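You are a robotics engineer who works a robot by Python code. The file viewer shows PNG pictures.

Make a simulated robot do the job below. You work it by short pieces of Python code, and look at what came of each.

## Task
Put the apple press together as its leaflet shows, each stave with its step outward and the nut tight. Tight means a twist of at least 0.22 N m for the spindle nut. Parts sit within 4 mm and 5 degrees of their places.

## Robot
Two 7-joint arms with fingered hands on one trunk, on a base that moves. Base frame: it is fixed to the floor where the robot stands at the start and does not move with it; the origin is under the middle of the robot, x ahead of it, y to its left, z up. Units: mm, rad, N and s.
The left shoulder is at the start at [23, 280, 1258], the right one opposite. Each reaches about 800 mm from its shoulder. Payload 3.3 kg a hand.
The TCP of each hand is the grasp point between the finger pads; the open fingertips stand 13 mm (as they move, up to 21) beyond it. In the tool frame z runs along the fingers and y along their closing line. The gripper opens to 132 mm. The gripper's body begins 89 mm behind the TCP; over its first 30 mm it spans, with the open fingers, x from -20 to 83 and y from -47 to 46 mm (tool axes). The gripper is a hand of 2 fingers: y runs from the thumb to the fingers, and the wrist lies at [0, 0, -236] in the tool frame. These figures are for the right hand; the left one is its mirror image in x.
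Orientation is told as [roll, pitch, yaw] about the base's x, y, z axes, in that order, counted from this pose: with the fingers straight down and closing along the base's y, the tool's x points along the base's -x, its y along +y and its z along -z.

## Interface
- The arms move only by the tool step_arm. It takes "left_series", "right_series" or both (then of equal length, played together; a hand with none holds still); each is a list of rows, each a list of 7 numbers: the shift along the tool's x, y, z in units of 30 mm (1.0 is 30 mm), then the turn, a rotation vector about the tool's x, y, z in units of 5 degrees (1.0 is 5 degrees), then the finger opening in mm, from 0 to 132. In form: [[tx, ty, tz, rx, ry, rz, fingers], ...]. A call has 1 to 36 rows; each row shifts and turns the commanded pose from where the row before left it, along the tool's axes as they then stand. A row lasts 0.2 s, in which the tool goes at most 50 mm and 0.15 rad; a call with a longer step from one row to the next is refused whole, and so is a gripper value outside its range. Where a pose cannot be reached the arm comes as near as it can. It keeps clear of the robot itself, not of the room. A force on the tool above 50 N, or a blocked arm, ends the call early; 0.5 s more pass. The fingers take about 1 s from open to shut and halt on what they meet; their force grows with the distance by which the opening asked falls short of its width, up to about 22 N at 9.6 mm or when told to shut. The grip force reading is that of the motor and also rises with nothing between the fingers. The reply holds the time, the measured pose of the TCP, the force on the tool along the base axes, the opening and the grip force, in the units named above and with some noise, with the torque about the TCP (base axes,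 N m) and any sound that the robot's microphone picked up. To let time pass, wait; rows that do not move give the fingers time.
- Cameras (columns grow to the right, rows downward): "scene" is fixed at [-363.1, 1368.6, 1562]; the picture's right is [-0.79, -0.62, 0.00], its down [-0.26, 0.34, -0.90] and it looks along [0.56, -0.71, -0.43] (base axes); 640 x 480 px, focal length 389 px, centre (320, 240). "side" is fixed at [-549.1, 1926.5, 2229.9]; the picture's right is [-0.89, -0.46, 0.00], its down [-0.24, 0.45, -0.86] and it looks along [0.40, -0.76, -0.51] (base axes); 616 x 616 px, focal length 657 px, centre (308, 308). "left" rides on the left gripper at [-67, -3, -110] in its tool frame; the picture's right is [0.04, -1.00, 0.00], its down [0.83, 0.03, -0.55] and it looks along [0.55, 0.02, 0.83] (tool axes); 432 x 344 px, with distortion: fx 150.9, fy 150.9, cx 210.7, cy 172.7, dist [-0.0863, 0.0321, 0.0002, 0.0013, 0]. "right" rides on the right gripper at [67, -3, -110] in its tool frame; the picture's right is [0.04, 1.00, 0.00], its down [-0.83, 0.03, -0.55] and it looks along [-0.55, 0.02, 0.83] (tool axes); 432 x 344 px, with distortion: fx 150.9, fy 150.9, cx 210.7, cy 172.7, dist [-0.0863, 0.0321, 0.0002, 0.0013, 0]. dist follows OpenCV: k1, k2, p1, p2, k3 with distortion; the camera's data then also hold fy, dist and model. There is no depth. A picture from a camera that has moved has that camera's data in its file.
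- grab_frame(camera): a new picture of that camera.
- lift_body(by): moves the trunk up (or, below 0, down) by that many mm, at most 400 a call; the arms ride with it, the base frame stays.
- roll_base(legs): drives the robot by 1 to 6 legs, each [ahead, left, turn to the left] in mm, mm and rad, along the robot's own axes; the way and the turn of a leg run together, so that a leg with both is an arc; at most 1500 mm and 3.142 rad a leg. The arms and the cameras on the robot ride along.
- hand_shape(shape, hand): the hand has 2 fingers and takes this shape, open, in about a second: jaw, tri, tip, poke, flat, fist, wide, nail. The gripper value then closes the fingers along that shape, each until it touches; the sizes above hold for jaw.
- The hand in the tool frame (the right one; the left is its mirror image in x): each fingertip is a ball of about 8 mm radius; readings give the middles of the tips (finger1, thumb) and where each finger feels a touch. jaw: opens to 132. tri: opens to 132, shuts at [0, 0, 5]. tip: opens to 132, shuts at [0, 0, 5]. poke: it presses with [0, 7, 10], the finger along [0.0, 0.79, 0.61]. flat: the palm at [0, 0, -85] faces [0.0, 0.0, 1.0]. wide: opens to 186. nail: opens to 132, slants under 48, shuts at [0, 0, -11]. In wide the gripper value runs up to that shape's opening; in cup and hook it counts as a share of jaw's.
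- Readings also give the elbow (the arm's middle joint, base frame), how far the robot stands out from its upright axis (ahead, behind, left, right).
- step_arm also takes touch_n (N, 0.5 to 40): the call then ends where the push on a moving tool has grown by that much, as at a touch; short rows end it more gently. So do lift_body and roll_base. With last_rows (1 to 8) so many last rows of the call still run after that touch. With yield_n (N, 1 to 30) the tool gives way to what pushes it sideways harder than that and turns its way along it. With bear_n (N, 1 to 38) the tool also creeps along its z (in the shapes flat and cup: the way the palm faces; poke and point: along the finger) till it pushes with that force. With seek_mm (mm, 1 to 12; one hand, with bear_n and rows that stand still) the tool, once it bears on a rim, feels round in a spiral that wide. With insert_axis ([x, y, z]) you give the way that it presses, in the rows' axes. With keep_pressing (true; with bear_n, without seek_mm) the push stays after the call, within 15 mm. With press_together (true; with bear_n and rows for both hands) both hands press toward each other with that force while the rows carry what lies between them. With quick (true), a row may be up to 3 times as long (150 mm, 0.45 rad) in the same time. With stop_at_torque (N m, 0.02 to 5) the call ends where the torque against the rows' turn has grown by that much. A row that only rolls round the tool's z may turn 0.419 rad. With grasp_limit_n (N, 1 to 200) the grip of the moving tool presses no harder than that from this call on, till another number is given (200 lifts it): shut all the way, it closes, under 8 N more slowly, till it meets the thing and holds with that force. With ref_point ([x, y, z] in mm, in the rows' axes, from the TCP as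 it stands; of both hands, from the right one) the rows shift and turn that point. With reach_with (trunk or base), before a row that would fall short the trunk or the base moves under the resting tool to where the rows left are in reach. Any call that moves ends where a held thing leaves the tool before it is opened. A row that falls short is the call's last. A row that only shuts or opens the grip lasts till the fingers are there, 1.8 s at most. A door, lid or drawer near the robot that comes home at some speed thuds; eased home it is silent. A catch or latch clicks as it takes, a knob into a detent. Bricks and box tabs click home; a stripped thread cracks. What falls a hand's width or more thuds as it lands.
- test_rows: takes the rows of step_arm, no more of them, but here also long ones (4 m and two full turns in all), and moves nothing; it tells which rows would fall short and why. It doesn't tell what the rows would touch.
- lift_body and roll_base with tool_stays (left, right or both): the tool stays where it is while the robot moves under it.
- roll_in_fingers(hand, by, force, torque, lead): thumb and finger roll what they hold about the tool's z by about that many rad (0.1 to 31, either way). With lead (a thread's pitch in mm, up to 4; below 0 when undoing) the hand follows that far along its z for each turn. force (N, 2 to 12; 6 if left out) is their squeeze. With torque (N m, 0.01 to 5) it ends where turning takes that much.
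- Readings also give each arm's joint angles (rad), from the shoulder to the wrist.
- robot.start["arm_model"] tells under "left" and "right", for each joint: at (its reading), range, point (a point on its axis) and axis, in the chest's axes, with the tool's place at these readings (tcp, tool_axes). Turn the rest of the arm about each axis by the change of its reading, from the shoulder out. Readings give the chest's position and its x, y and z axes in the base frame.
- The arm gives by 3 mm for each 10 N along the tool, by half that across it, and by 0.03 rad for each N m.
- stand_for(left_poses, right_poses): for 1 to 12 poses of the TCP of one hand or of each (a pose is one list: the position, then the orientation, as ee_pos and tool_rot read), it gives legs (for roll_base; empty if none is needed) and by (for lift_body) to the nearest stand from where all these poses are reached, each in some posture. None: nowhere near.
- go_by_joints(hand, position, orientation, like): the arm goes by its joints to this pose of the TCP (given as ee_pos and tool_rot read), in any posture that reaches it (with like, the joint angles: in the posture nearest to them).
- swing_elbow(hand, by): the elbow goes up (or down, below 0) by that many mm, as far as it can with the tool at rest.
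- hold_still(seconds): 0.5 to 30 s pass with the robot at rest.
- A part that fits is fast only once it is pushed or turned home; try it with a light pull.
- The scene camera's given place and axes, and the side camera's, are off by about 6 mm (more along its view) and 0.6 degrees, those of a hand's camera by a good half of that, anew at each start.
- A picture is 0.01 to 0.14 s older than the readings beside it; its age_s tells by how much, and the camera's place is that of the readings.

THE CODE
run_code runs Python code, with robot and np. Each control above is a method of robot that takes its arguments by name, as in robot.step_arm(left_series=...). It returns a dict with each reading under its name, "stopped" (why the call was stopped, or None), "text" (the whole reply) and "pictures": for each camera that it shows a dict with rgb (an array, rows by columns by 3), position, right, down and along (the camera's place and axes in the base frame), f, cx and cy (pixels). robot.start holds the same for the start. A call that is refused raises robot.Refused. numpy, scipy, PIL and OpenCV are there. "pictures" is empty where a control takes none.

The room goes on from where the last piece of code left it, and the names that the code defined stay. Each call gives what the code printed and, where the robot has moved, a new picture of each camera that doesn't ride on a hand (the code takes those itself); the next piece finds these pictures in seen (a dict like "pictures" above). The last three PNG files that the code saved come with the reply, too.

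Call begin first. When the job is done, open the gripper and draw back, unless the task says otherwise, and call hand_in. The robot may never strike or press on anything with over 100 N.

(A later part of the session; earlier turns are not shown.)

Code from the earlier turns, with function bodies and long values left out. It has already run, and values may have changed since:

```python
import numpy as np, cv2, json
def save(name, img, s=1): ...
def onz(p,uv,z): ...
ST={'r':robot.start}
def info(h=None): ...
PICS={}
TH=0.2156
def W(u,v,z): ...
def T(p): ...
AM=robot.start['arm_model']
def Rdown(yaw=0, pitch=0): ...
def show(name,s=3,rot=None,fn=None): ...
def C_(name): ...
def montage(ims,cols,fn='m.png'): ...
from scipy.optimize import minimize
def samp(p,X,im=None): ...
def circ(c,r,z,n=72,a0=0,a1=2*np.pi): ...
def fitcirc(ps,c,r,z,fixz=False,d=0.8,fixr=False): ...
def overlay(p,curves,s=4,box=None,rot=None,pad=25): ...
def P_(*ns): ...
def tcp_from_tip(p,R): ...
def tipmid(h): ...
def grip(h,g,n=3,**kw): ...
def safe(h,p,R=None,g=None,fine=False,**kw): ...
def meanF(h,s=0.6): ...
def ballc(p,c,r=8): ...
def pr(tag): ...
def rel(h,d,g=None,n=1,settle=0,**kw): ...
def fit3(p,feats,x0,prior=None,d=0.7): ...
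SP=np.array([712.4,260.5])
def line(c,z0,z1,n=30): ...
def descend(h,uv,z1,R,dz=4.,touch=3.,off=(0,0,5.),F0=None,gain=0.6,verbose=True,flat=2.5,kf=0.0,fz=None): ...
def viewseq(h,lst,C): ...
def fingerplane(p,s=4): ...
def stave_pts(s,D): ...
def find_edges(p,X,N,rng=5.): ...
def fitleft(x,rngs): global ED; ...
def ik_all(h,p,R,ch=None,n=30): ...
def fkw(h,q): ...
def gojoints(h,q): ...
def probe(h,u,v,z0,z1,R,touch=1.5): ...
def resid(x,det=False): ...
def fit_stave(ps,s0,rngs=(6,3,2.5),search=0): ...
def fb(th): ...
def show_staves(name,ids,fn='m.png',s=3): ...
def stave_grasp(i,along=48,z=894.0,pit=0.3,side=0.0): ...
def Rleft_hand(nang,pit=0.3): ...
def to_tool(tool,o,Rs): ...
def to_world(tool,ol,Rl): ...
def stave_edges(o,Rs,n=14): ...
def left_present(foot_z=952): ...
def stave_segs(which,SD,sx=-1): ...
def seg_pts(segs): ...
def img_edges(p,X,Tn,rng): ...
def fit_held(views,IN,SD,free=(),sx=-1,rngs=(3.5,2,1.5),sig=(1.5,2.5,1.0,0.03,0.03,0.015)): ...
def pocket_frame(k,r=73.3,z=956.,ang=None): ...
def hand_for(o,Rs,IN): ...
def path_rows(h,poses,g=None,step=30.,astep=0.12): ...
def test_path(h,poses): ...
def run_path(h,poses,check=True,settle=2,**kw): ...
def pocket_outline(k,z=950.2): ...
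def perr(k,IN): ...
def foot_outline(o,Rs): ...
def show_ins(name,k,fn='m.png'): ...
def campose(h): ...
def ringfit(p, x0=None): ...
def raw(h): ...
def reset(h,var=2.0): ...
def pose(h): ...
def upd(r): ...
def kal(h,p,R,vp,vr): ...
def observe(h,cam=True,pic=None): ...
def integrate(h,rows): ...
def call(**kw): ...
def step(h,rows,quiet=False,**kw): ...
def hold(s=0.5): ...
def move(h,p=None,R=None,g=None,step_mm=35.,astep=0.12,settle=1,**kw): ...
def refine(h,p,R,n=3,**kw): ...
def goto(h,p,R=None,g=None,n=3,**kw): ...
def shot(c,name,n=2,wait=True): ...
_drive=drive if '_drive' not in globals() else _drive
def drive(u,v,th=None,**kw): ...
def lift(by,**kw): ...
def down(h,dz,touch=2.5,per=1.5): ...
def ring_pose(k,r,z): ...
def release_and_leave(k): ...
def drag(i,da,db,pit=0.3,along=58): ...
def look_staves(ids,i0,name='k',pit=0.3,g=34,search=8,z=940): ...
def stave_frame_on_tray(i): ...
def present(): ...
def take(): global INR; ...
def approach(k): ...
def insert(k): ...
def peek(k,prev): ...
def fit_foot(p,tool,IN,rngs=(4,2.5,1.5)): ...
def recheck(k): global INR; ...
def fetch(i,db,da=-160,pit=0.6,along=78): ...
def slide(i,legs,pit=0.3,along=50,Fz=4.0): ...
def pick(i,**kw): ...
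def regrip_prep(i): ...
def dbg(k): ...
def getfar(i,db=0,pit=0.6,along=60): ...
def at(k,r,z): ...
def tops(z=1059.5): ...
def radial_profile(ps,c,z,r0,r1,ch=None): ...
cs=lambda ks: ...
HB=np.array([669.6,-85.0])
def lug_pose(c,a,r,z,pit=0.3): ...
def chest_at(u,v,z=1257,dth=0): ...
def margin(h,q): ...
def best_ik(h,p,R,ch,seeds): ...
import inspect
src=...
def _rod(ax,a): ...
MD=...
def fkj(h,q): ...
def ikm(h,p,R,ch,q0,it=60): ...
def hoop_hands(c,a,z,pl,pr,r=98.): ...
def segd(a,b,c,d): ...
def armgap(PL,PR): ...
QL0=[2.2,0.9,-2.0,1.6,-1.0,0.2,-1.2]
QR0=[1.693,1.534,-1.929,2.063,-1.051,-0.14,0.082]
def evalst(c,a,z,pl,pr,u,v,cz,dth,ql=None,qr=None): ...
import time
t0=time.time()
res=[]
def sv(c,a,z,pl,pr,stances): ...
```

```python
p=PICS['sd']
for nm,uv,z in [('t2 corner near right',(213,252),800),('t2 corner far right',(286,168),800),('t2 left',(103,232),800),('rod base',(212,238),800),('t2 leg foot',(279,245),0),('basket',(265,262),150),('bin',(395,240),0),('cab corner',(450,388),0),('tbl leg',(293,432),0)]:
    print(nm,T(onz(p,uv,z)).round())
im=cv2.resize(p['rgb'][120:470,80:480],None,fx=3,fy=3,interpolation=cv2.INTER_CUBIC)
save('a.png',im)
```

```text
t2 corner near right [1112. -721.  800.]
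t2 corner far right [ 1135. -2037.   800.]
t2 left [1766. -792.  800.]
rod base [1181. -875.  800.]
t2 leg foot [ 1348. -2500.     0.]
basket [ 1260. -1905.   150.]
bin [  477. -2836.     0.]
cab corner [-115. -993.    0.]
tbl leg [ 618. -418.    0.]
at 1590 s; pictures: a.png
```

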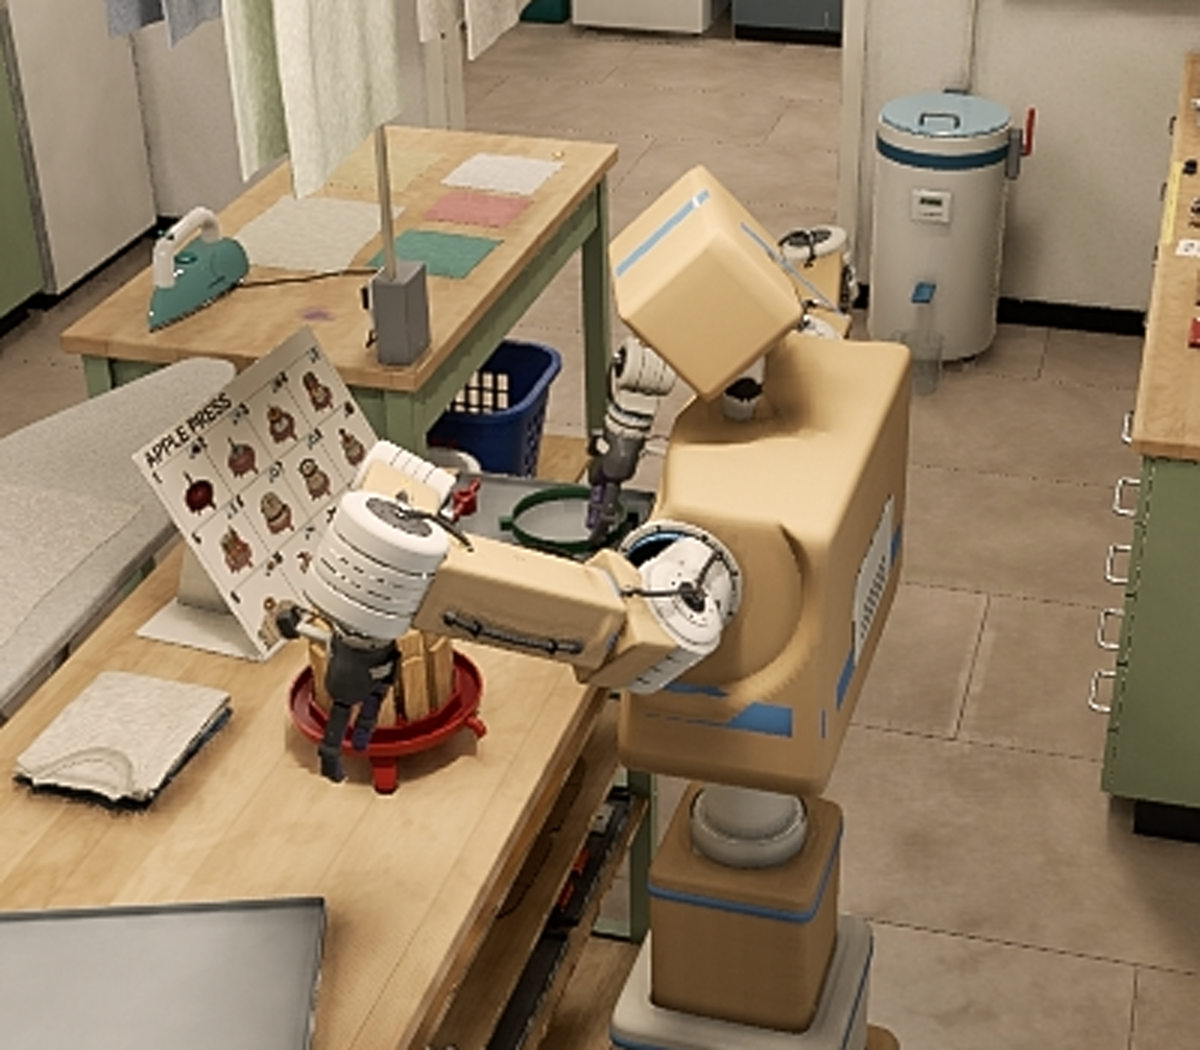

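```python
safe('right',W(577,-123,1120),Rdown(0.39,0.3))
safe('left',W(580,620,1190),Rdown(0.3,0.1))
r=drive(235,300,TH-0.0);print(r['stopped'])
r=drive(235,-45,TH-0.26);print(r['stopped'])
r=drive(246,-45,TH-0.26);print(r['stopped'])
info();print(T(pose('left')[0]),T(pose('right')[0]))
```

```text
base uv [234.92 303.26] 0.215 None
None
base uv [231.51 -39.95] -0.042 None
None
base uv [250.42 -44.3 ] -0.044 None
None
left pos [582.8, 284.0, 1189.3] rot [0.0, -0.099, 0.264] F [0.2, -0.7, -0.3] M [0.0, -0.01, 0.03] w 35.2 gf 0.1 q [2.559, 0.728, -2.066, 2.217, -1.332, 0.581, -1.449]
right pos [556.7, -455.4, 1120.3] rot [0.001, -0.297, 0.35] F [0.0, -0.7, 0.0] M [0.0, -0.02, 0.0] w 24.1 gf 0.1 q [2.859, 1.424, -2.513, 2.128, -1.485, 0.227, 0.274]
t 1600.2 base [254.0, 10.3, -0.044] chest [257.4, 6.2, 1313.2] stopped None
[ 630.06  152.74 1189.3 ] [ 446.39 -563.95 1120.3 ]
at 1600 s; pictures: scene, side
```

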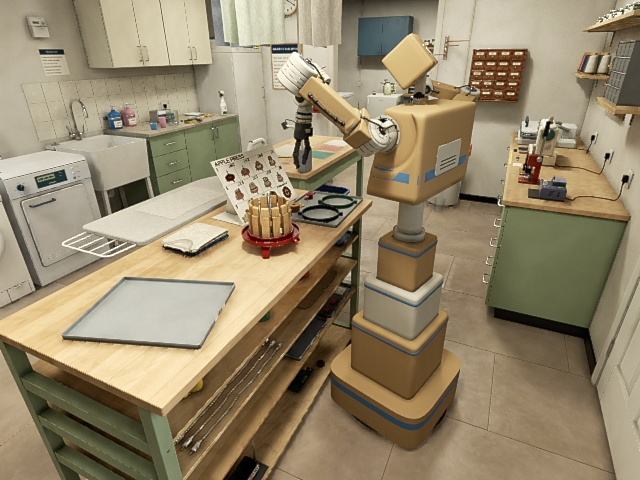

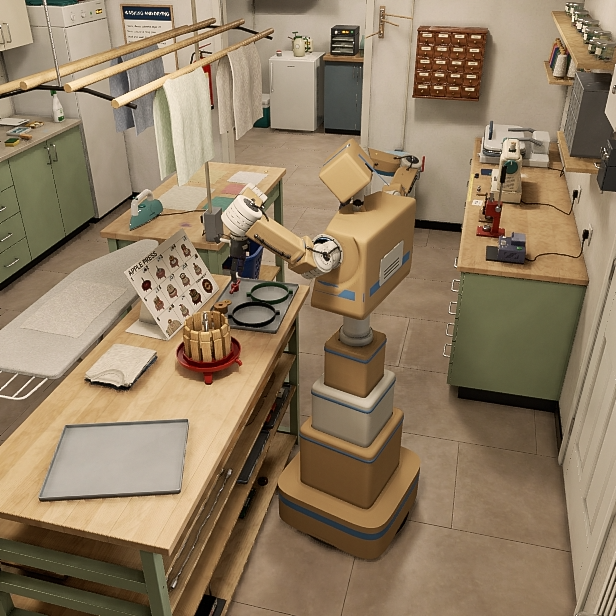

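```python
safe('left',W(660,60,1170),Rdown(0.5,0.1))
safe('right',W(560,-250,1100),Rdown(0.39,0.3))
lift(-50);print(ST['r']['stopped'],ST['r']['chest position'])
p,R=lug_pose(HB[:2],0.39,98,950,0.3)
safe('right',p,R,fine=True)
shot('right','h1');P1=C_('h1')
x=fitcirc([P1],HB[:2],87.5,901,fixz=True,fixr=True);print(x,HB)
def lugpts(c,a,r0=87.5,r1=103.5,w=6,z=901):
    d=np.array([np.cos(a),np.sin(a)]);n=np.array([-d[1],d[0]]);P=[]
    for s in (1,-1):
        for r in np.linspace(r0,r1,6):
            for t in (-w,w): P.append(W(*(np.array(c)+s*r*d+t*n),z))
        for t in np.linspace(-w,w,5): P.append(W(*(np.array(c)+s*r1*d+t*n),z))
    return np.array(P)
save('a.png',overlay(P1,[circ(x[:2],87.5,901,90),circ(x[:2],84.3,901,90),lugpts(x[:2],0.39)],6));info()
```

```text
None [257.8, 6.8, 1262.5]
[673.54 -83.83  87.5  901.  ] [669.6 -85. ]
left pos [630.7, 201.5, 1119.3] rot [0.001, -0.103, 0.713] F [0.0, -0.6, -0.2] M [0.01, 0.01, 0.01] w 35.2 gf 0.0 q [2.251, 0.415, -1.831, 1.899, -1.466, 0.494, -0.969]
right pos [588.4, 2.6, 955.7] rot [-0.003, -0.299, 0.603] F [-0.2, 0.4, 0.3] M [0.03, 0.01, 0.0] w 24.1 gf 0.1 q [1.744, -0.073, -1.791, 1.855, -1.218, -0.201, 1.269]
t 1611.2 base [254.0, 10.3, -0.044] chest [260.4, 8.9, 1260.7] stopped None
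at 1611 s; pictures: scene, side, a.png
```

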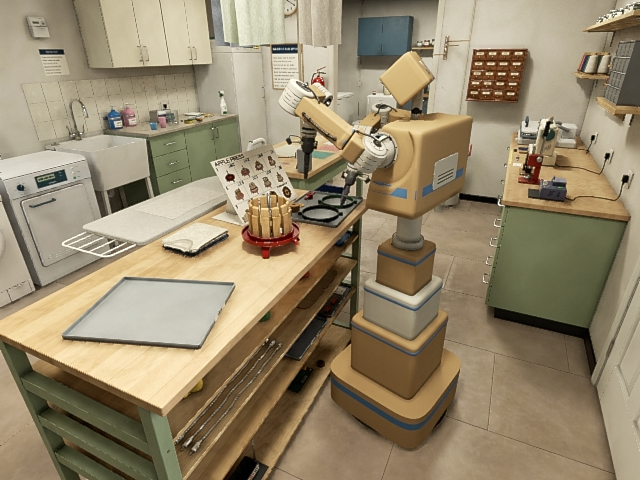

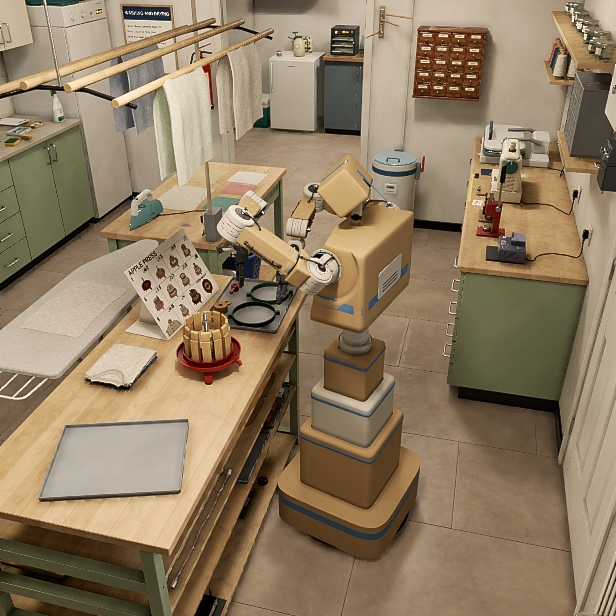

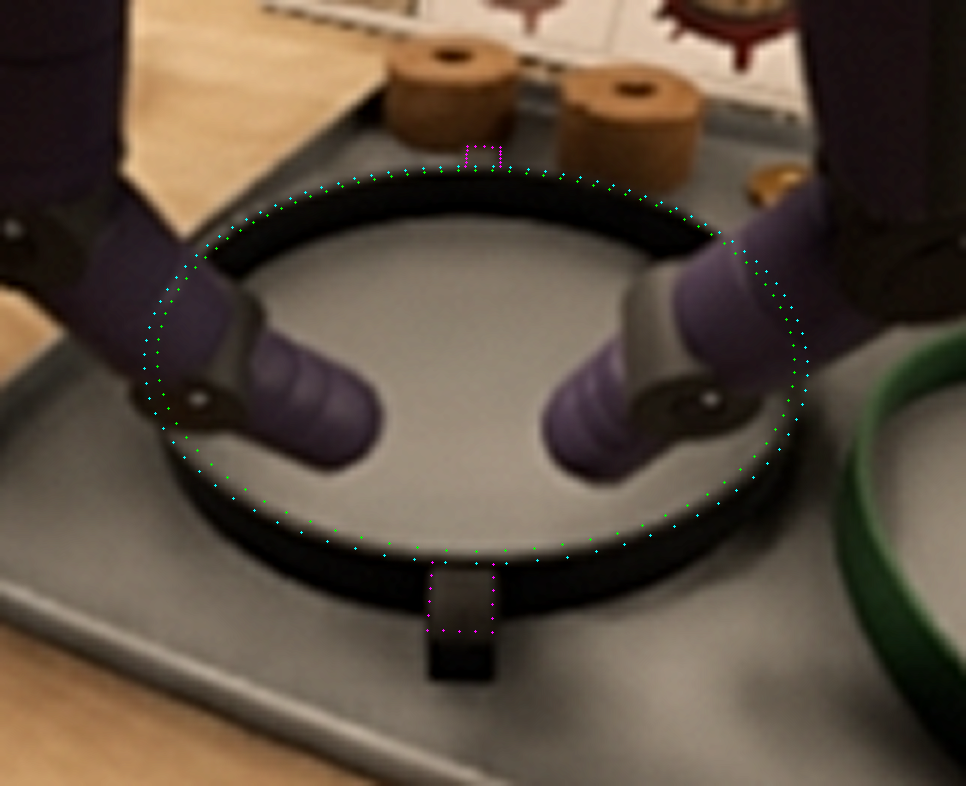

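```python
safe('right',*lug_pose(HB[:2],0.39,120,990,0.3))
Hh=hoop_hands((672,-84),0.39,975,0.1,0.3)
safe('left',*Hh['left'],g=60,fine=True)
shot('left','h2');show('h2',3)
P2=C_('h2')
x=fitcirc([P2],(672,-84),87.5,901,fixz=True,fixr=True);print(x)
save('a.png',overlay(P2,[circ(x[:2],87.5,901,90),circ(x[:2],84.3,901,90),lugpts(x[:2],0.39)],6));info()
```

```text
[672.   -82.85  87.5  901.  ]
left pos [754.2, 116.5, 979.2] rot [0.001, -0.101, 0.609] F [0.6, -0.3, -0.2] M [-0.01, -0.02, 0.0] w 59.9 gf 0.1 q [1.885, -0.075, -2.21, 1.054, -1.145, 0.48, -1.335]
right pos [571.6, -11.6, 995.4] rot [-0.003, -0.299, 0.603] F [-0.4, 0.2, 0.2] M [-0.02, -0.04, -0.01] w 24.1 gf 0.1 q [1.894, -0.038, -1.761, 2.011, -1.208, -0.103, 1.403]
t 1617.7 base [254.0, 10.3, -0.044] chest [259.1, 8.0, 1263.2] stopped None
at 1618 s; pictures: scene, side, h2.png, a.png
```

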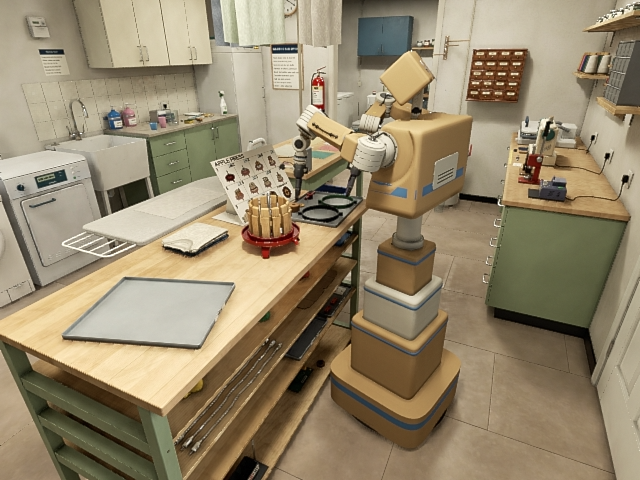

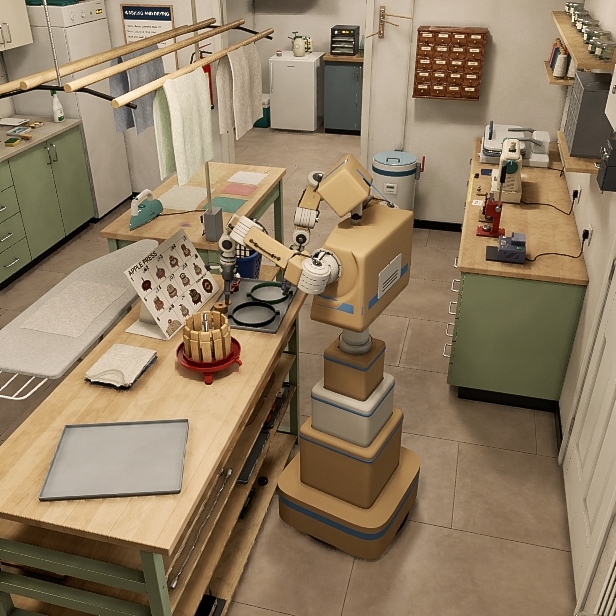

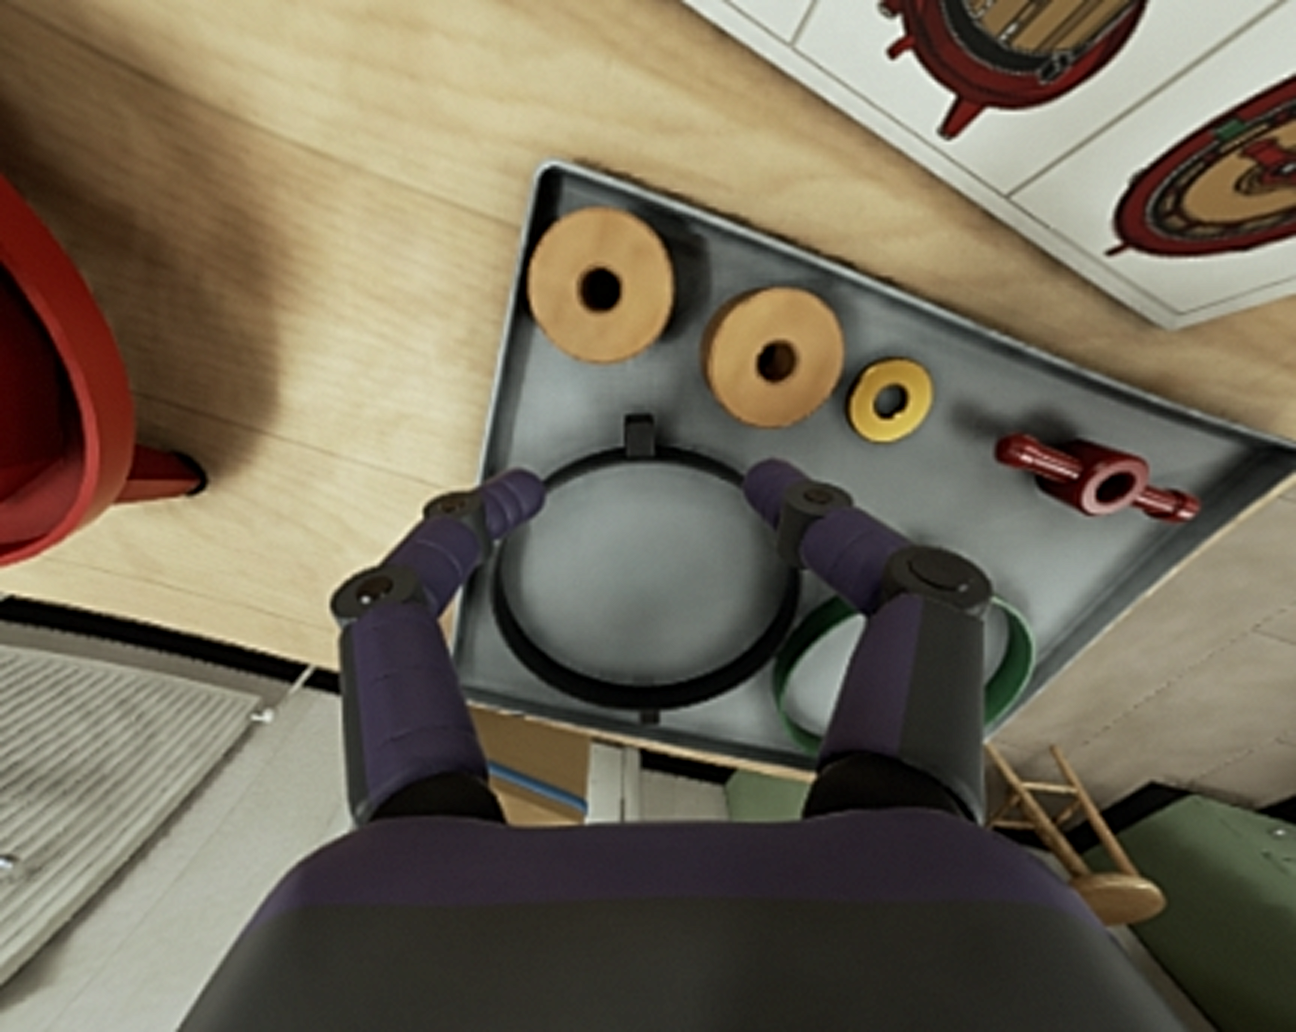

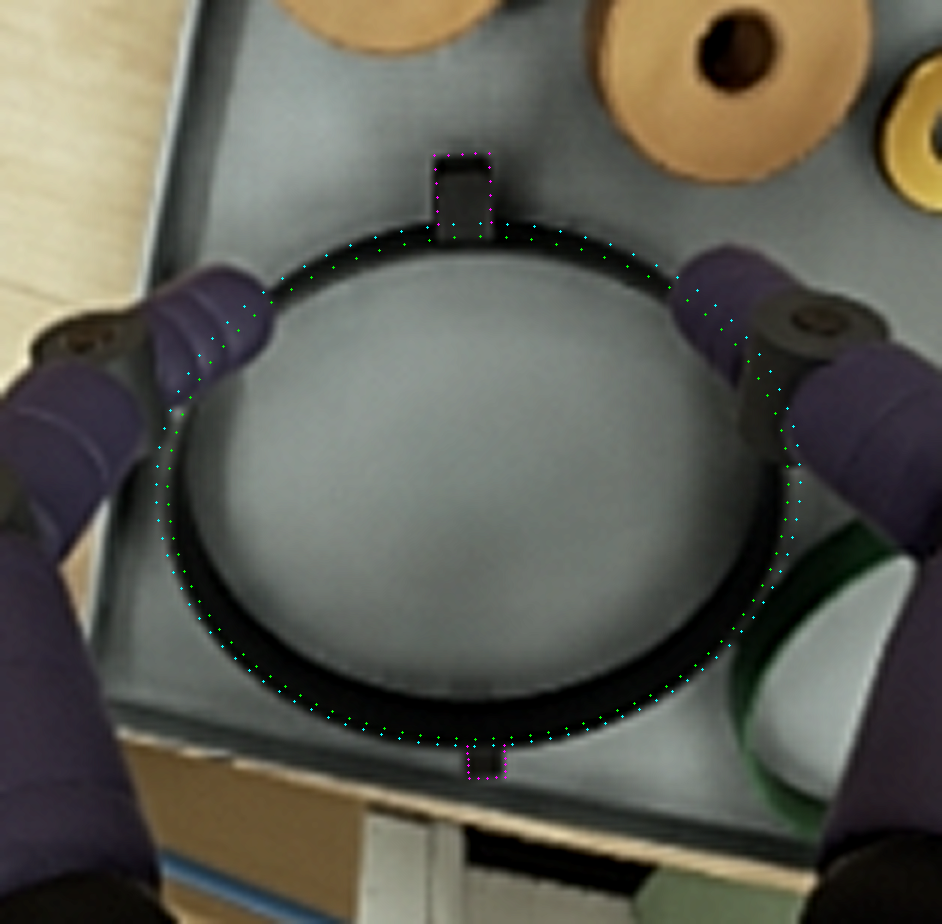

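```python
HB=np.array([673.2,-83.6]);aB=0.39
safe('right',*lug_pose(HB,aB,98,915,0.3),g=24,fine=True)
shot('right','h3');P3=C_('h3')
save('a.png',overlay(P3,[circ(HB,87.5,901,90),lugpts(HB,aB)],5,box=[120,60,310,260]))
move('right',*lug_pose(HB,aB,98,899,0.3),settle=2)
r=down('right',8,touch=2.0,per=0.8);print(r['stopped'],T(tipmid('right')),meanF('right'))
shot('right','h4');P4=C_('h4')
save('b.png',overlay(P4,[circ(HB,87.5,901,90),lugpts(HB,aB)],5,box=[120,60,310,260]))
```

```text
stopped in row 9 (right hand): the force on the tool changed by as much as was asked; the commanded pose now lies on the row's line, as far along as the tool got [ 583.96 -119.55  893.92] [-0.48 -0.2   1.21]
at 1626 s; pictures: scene, side, a.png, b.png
```

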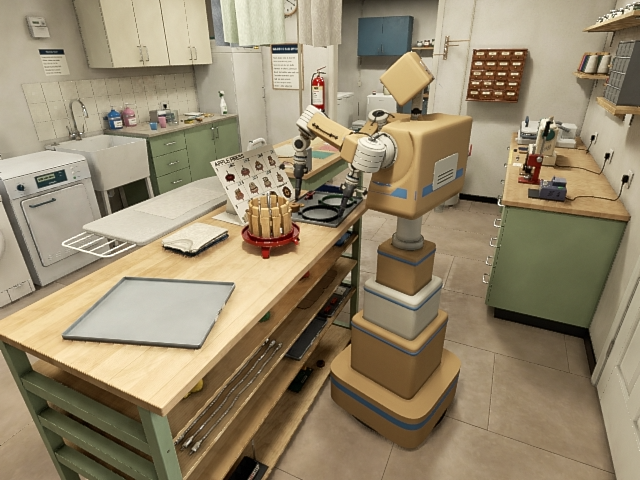

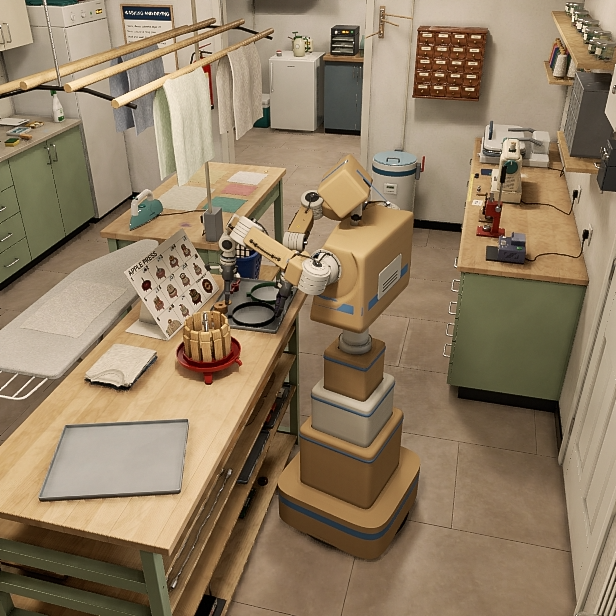

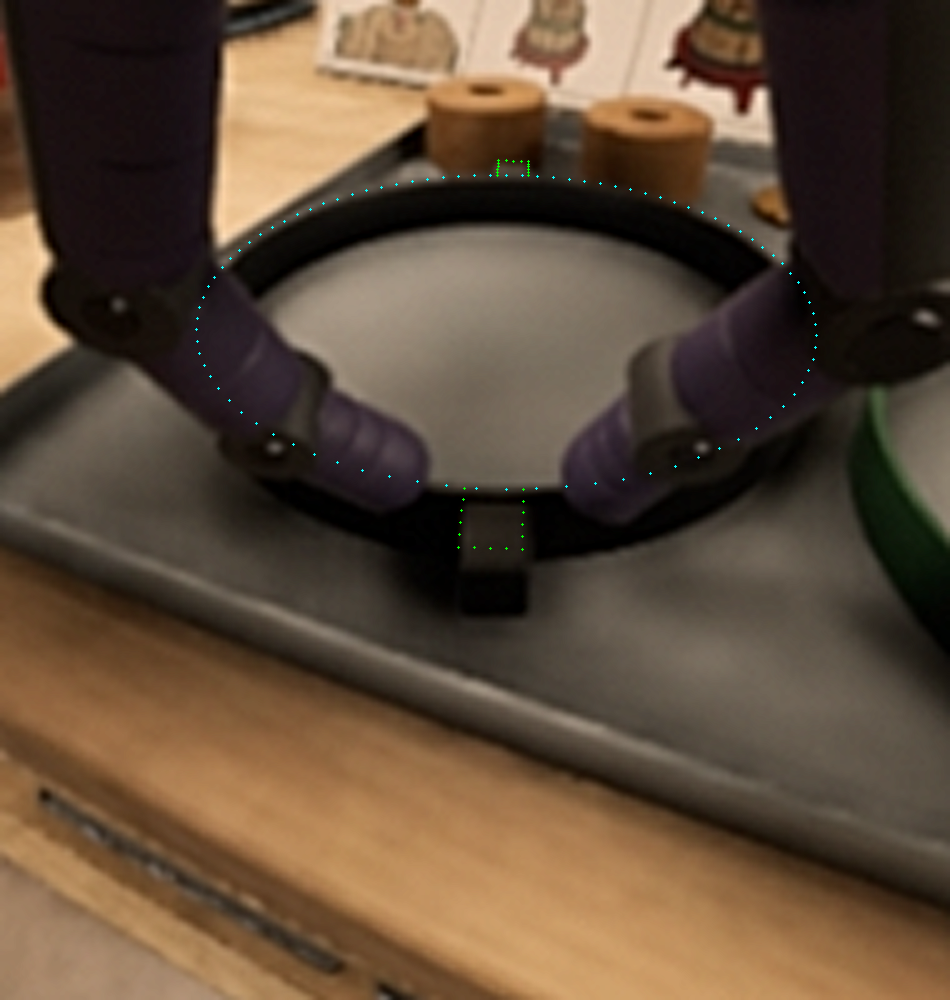

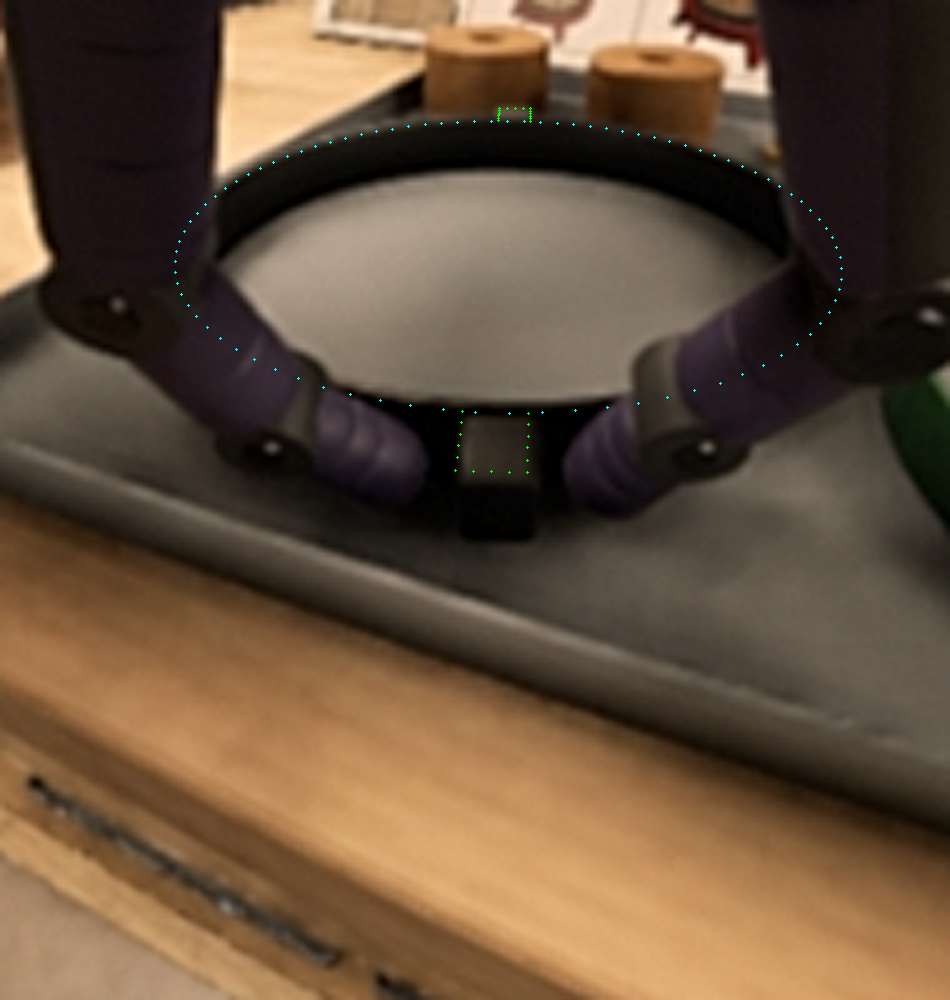

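```python
d=np.array([np.cos(aB),np.sin(aB)])
rel('right',(-2*d[0],-2*d[1],0.8),settle=2)
r=step('right',[[0,0,0,0,0,0,g] for g in (20,16,12,8,4,0,0)],grasp_limit_n=200)
grip('right',0,2);print(meanF('right'))
tp=T(tipmid('right'));print(tp)
c0=tp[:2]+97*d;print(c0)
# turn about the centre
poses=[]
for s in np.linspace(0,1,9)[1:]:
    poses.append(lug_pose(c0+(np.array([670,-86])-c0)*s,aB+(0.63-aB)*s,97,tp[2]+0.5,0.3))
run_path('right',poses)
print(meanF('right'),ST['r']['right_width'])
shot('right','h5');shot('left','h6');show('h5',2);show('h6',3)
```

```text
right width 14.0 gf 22.2 F [1.3, 0.0, 0.3] tips [[-0.6, 11.1, 2.4], [-0.2, -12.5, 3.0]] [('right_touch', [[0.4, 6.2, 2.1], [0.0, -8.8, 3.6]])]
[ 0.07 -0.26  0.3 ]
[ 582.21 -120.67  894.94]
[671.93 -83.79]
[-0.02 -0.32 -0.11] 13.9
at 1634 s; pictures: scene, side, h5.png, h6.png
```

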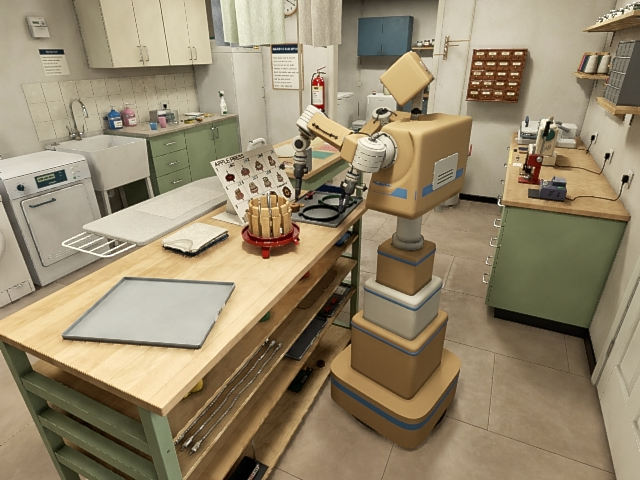

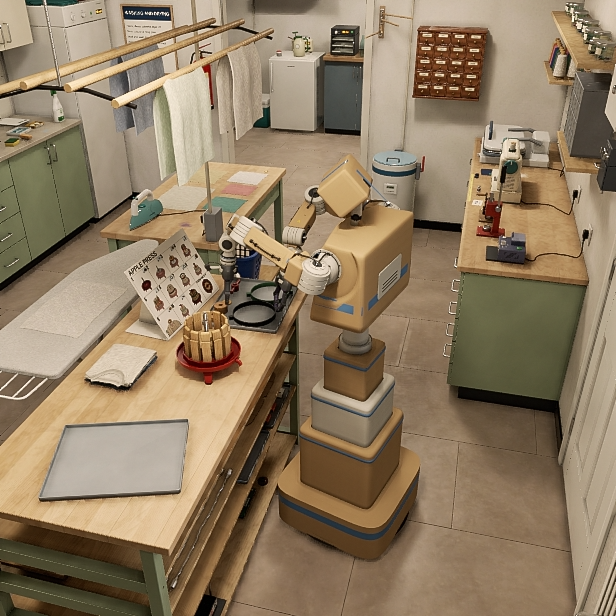

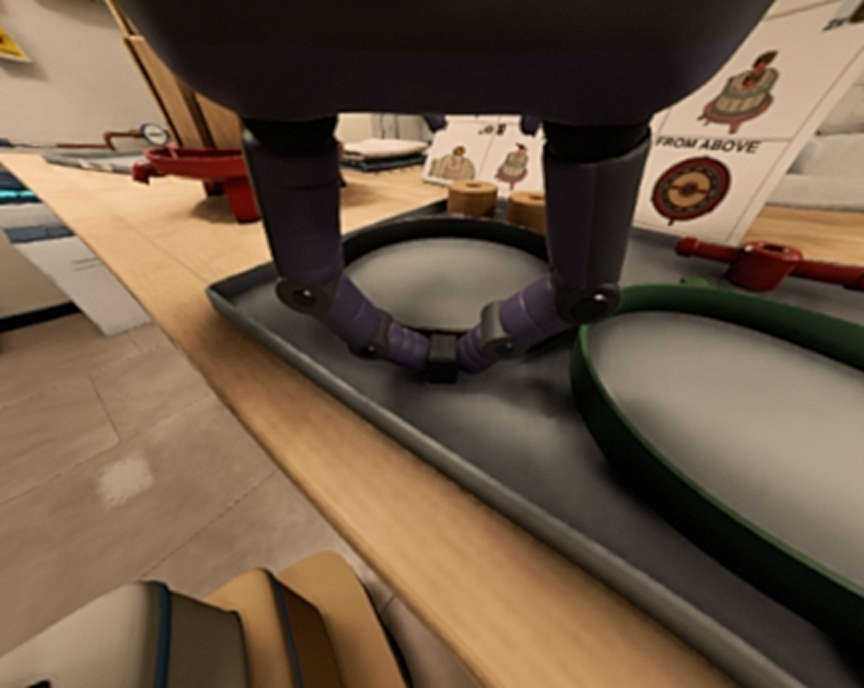

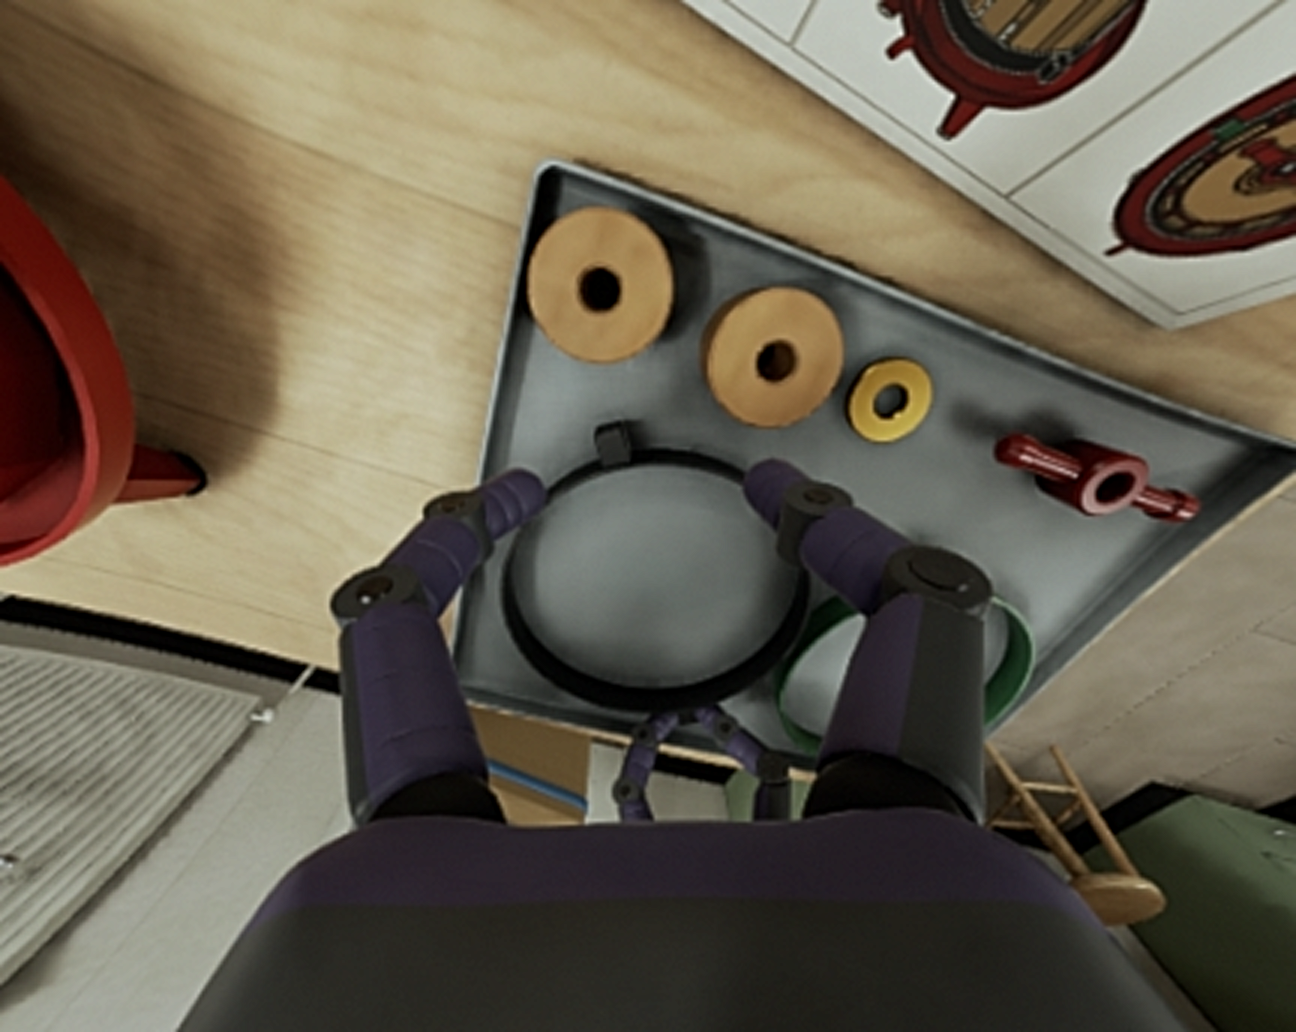

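```python
P6=C_('h6')
x=fitcirc([P6],(670,-86),87.5,901,fixz=True,fixr=True);print(x)
tp=T(tipmid('right'));dd=x[:2]-tp[:2];a1=np.arctan2(dd[1],dd[0]);print(tp,a1,np.linalg.norm(dd))
save('a.png',overlay(P6,[circ(x[:2],87.5,901,90),lugpts(x[:2],a1)],6))
HB=x[:2].copy();aB=a1
Hh=hoop_hands(HB,aB,925,0.0,0.3,r=97.5)
safe('left',*Hh['left'],g=28,fine=True)
shot('left','h7');P7=C_('h7')
save('b.png',overlay(P7,[circ(HB,87.5,901,90),lugpts(HB,aB)],5,box=[115,80,315,270]));info()
```

```text
[673.02 -89.56  87.5  901.  ]
[ 591.71 -143.25  895.89] 0.58363453666965 97.43548176706481
left pos [744.4, 124.9, 929.4] rot [-0.003, 0.0, 0.8] F [-0.2, 0.5, -0.2] M [0.02, -0.03, -0.03] w 29.3 gf 0.1 q [1.756, -0.021, -2.182, 1.002, -1.119, 0.463, -1.22]
right pos [608.0, -14.4, 900.8] rot [0.003, -0.302, 0.846] F [0.4, -0.2, -0.2] M [-0.01, -0.02, -0.04] w 13.9 gf 22.1 q [1.691, 0.01, -1.993, 1.789, -0.939, -0.215, 0.848]
t 1638.6 base [254.0, 10.3, -0.044] chest [260.1, 7.4, 1261.3] stopped None
at 1639 s; pictures: scene, side, a.png, b.png
```

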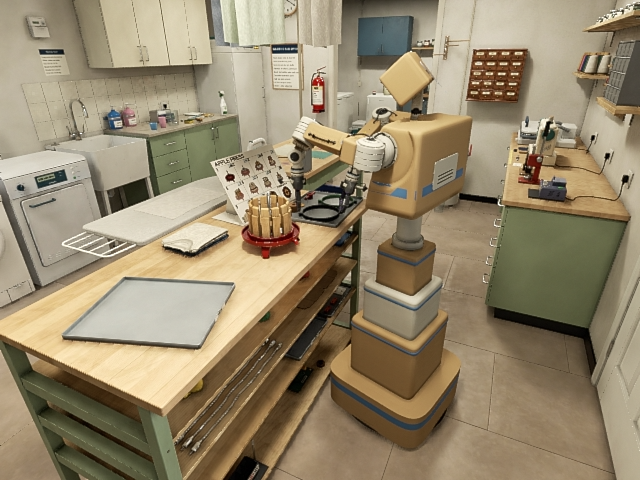

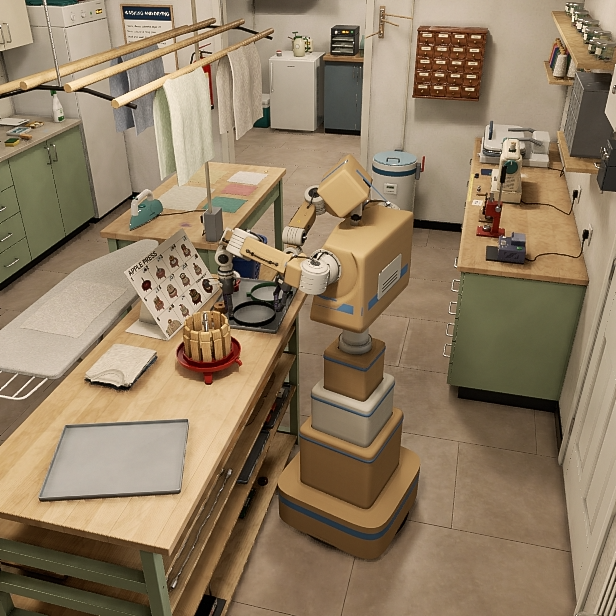

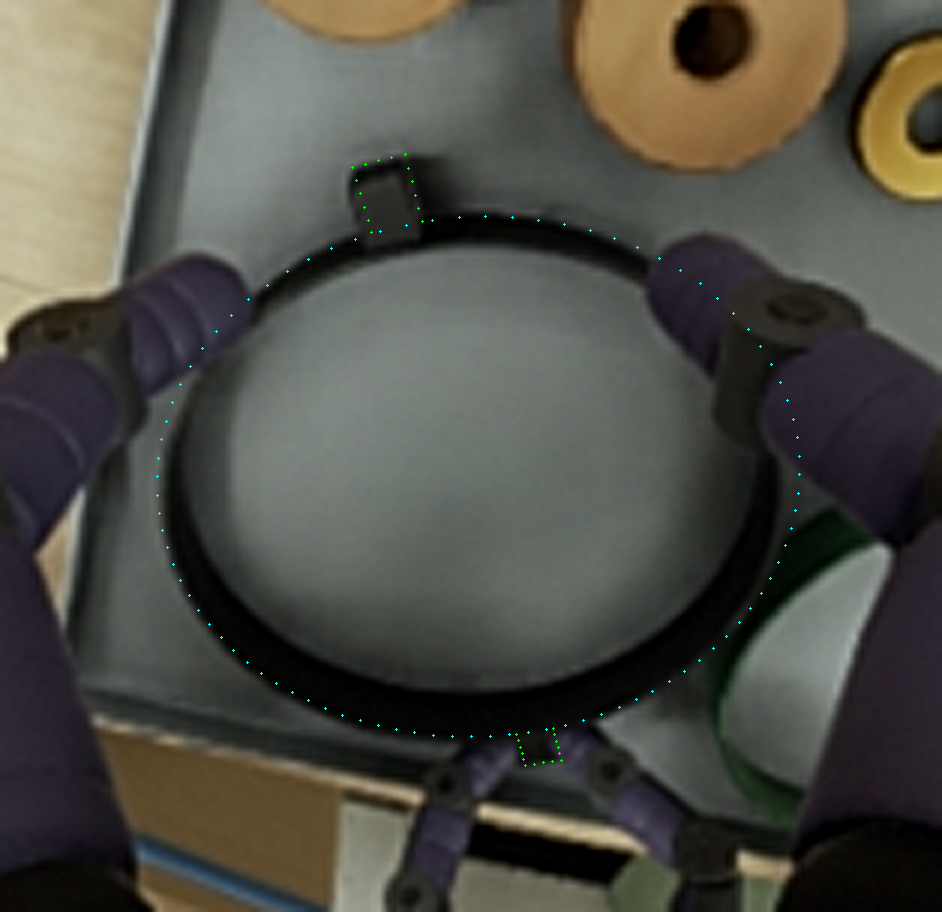

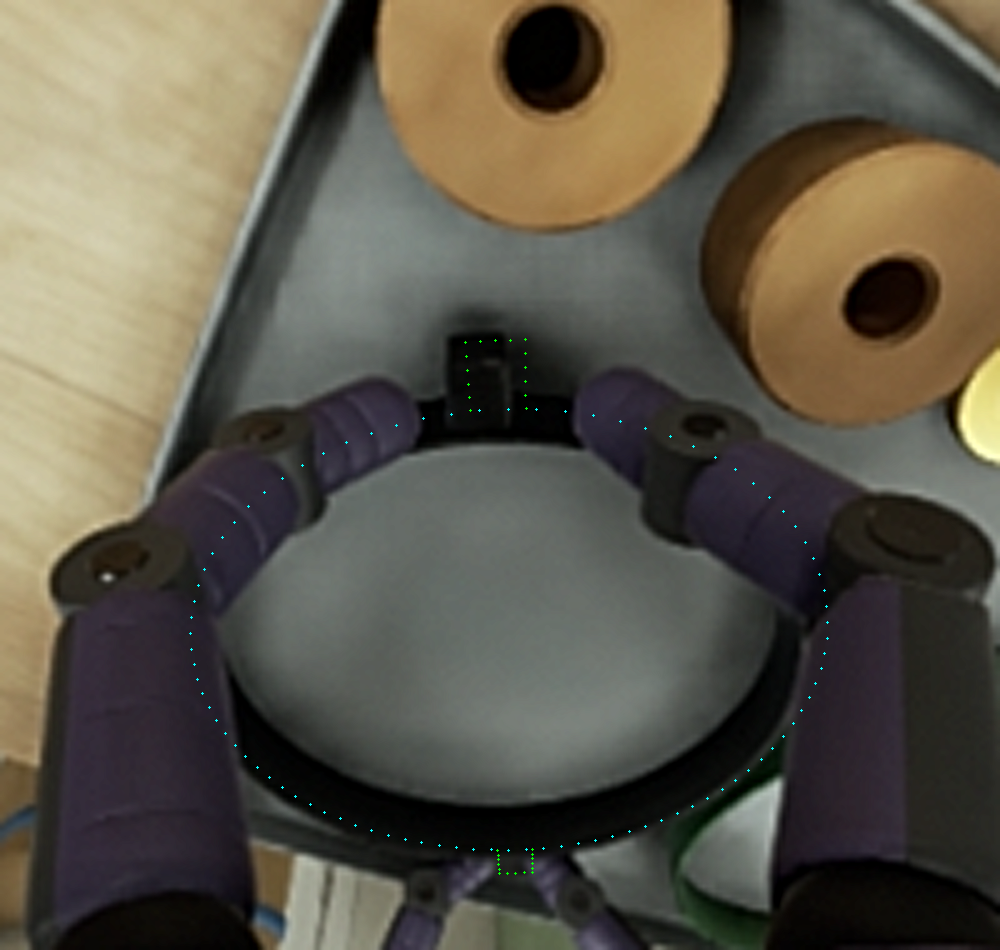

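```python
src='''
def ringcurves(p,c,ri,ro,z0,z1,n=40,half=1.0):
    cam=T(p['position']);b=np.arctan2(cam[1]-c[1],cam[0]-c[0])
    far=(b+np.pi-half,b+np.pi+half);near=(b-half*0.8,b+half*0.8)
    return [(ri,z0,far),(ro,z1,far),(ri,z1,near),(ro,z0,near)]
def fitring(ps,c,ri,ro,z0,z1,free=(0,1),wts=(1,1,1,0.3),half=1.0):
    ims=[np.sqrt(p['rgb'].astype(np.float32)) for p in ps];x0=np.array([c[0],c[1],ri,ro,z0,z1],float);free=list(free)
    def cost(y):
        x=x0.copy();x[free]=y;t=0
        for p,im in zip(ps,ims):
            for w,sg,(r,z,(a0,a1)) in zip(wts,(-1,1,-1,1),ringcurves(p,x[:2],*x[2:],half=half)):
                g=(samp(p,circ(x[:2],r+sg*1.0,z,40,a0,a1),im)-samp(p,circ(x[:2],r-sg*1.0,z,40,a0,a1),im)).sum(1)
                t-=w*np.sqrt(np.clip(g,0,None)+0.05).mean()
        return t
    best=None
    for k in range(5):
        ys=x0[free]+(np.random.randn(len(free)) if k else 0)
        o=minimize(cost,ys,method='Nelder-Mead',options={'xatol':0.03,'fatol':1e-5,'initial_simplex':np.vstack([ys,ys+np.eye(len(free))*1.5])})
        if best is None or o.fun<best.fun: best=o
    x=x0.copy();x[free]=best.x;return x
def ringpts(p,x,half=1.0): return [circ(x[:2],r,z,30,a0,a1) for r,z,(a0,a1) in ringcurves(p,x[:2],*x[2:],half=half)]
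'''
open('lib28.py','w').write(src);exec(src)
shot('right','h8');P8=C_('h8');P5=C_('h5')
for ps in ([P6],[P7],[P8],[P6,P7,P8]):
    print(fitring(ps,(672,-88),84.3,87.5,884.5,901).round(2))
x=fitring([P6,P7,P8],(672,-88),84.3,87.5,884.5,901,free=(0,1,2,3,5));print(x.round(2))
for uv in [(452,362),(508,360),(452,428),(510,428)]:
    print(T(onz(P7,(np.array(uv)+.5)/5-.5+[115,80],901)).round(1))
g=lambda p:dict(p,rgb=(255*(p['rgb']/255.)**0.55).astype(np.uint8))
montage([overlay(g(P6),ringpts(P6,x),5,box=[150,120,290,255]),overlay(g(P7),ringpts(P7,x),5,box=[145,135,285,270]),overlay(g(P8),ringpts(P8,x),5,box=[145,130,285,265])],2,'a.png')
```

```text
[670.03 -89.74  84.3   87.5  884.5  901.  ]
[667.52 -88.81  84.3   87.5  884.5  901.  ]
[671.07 -85.83  84.3   87.5  884.5  901.  ]
[669.14 -89.45  84.3   87.5  884.5  901.  ]
[669.52 -88.62  83.49  84.85 884.5  902.74]
[750.7 -27.5 901. ]
[757.  -37.1 901. ]
[737.  -35.3 901. ]
[743.4 -46.1 901. ]
at 1639 s; pictures: scene, side, a.png
```

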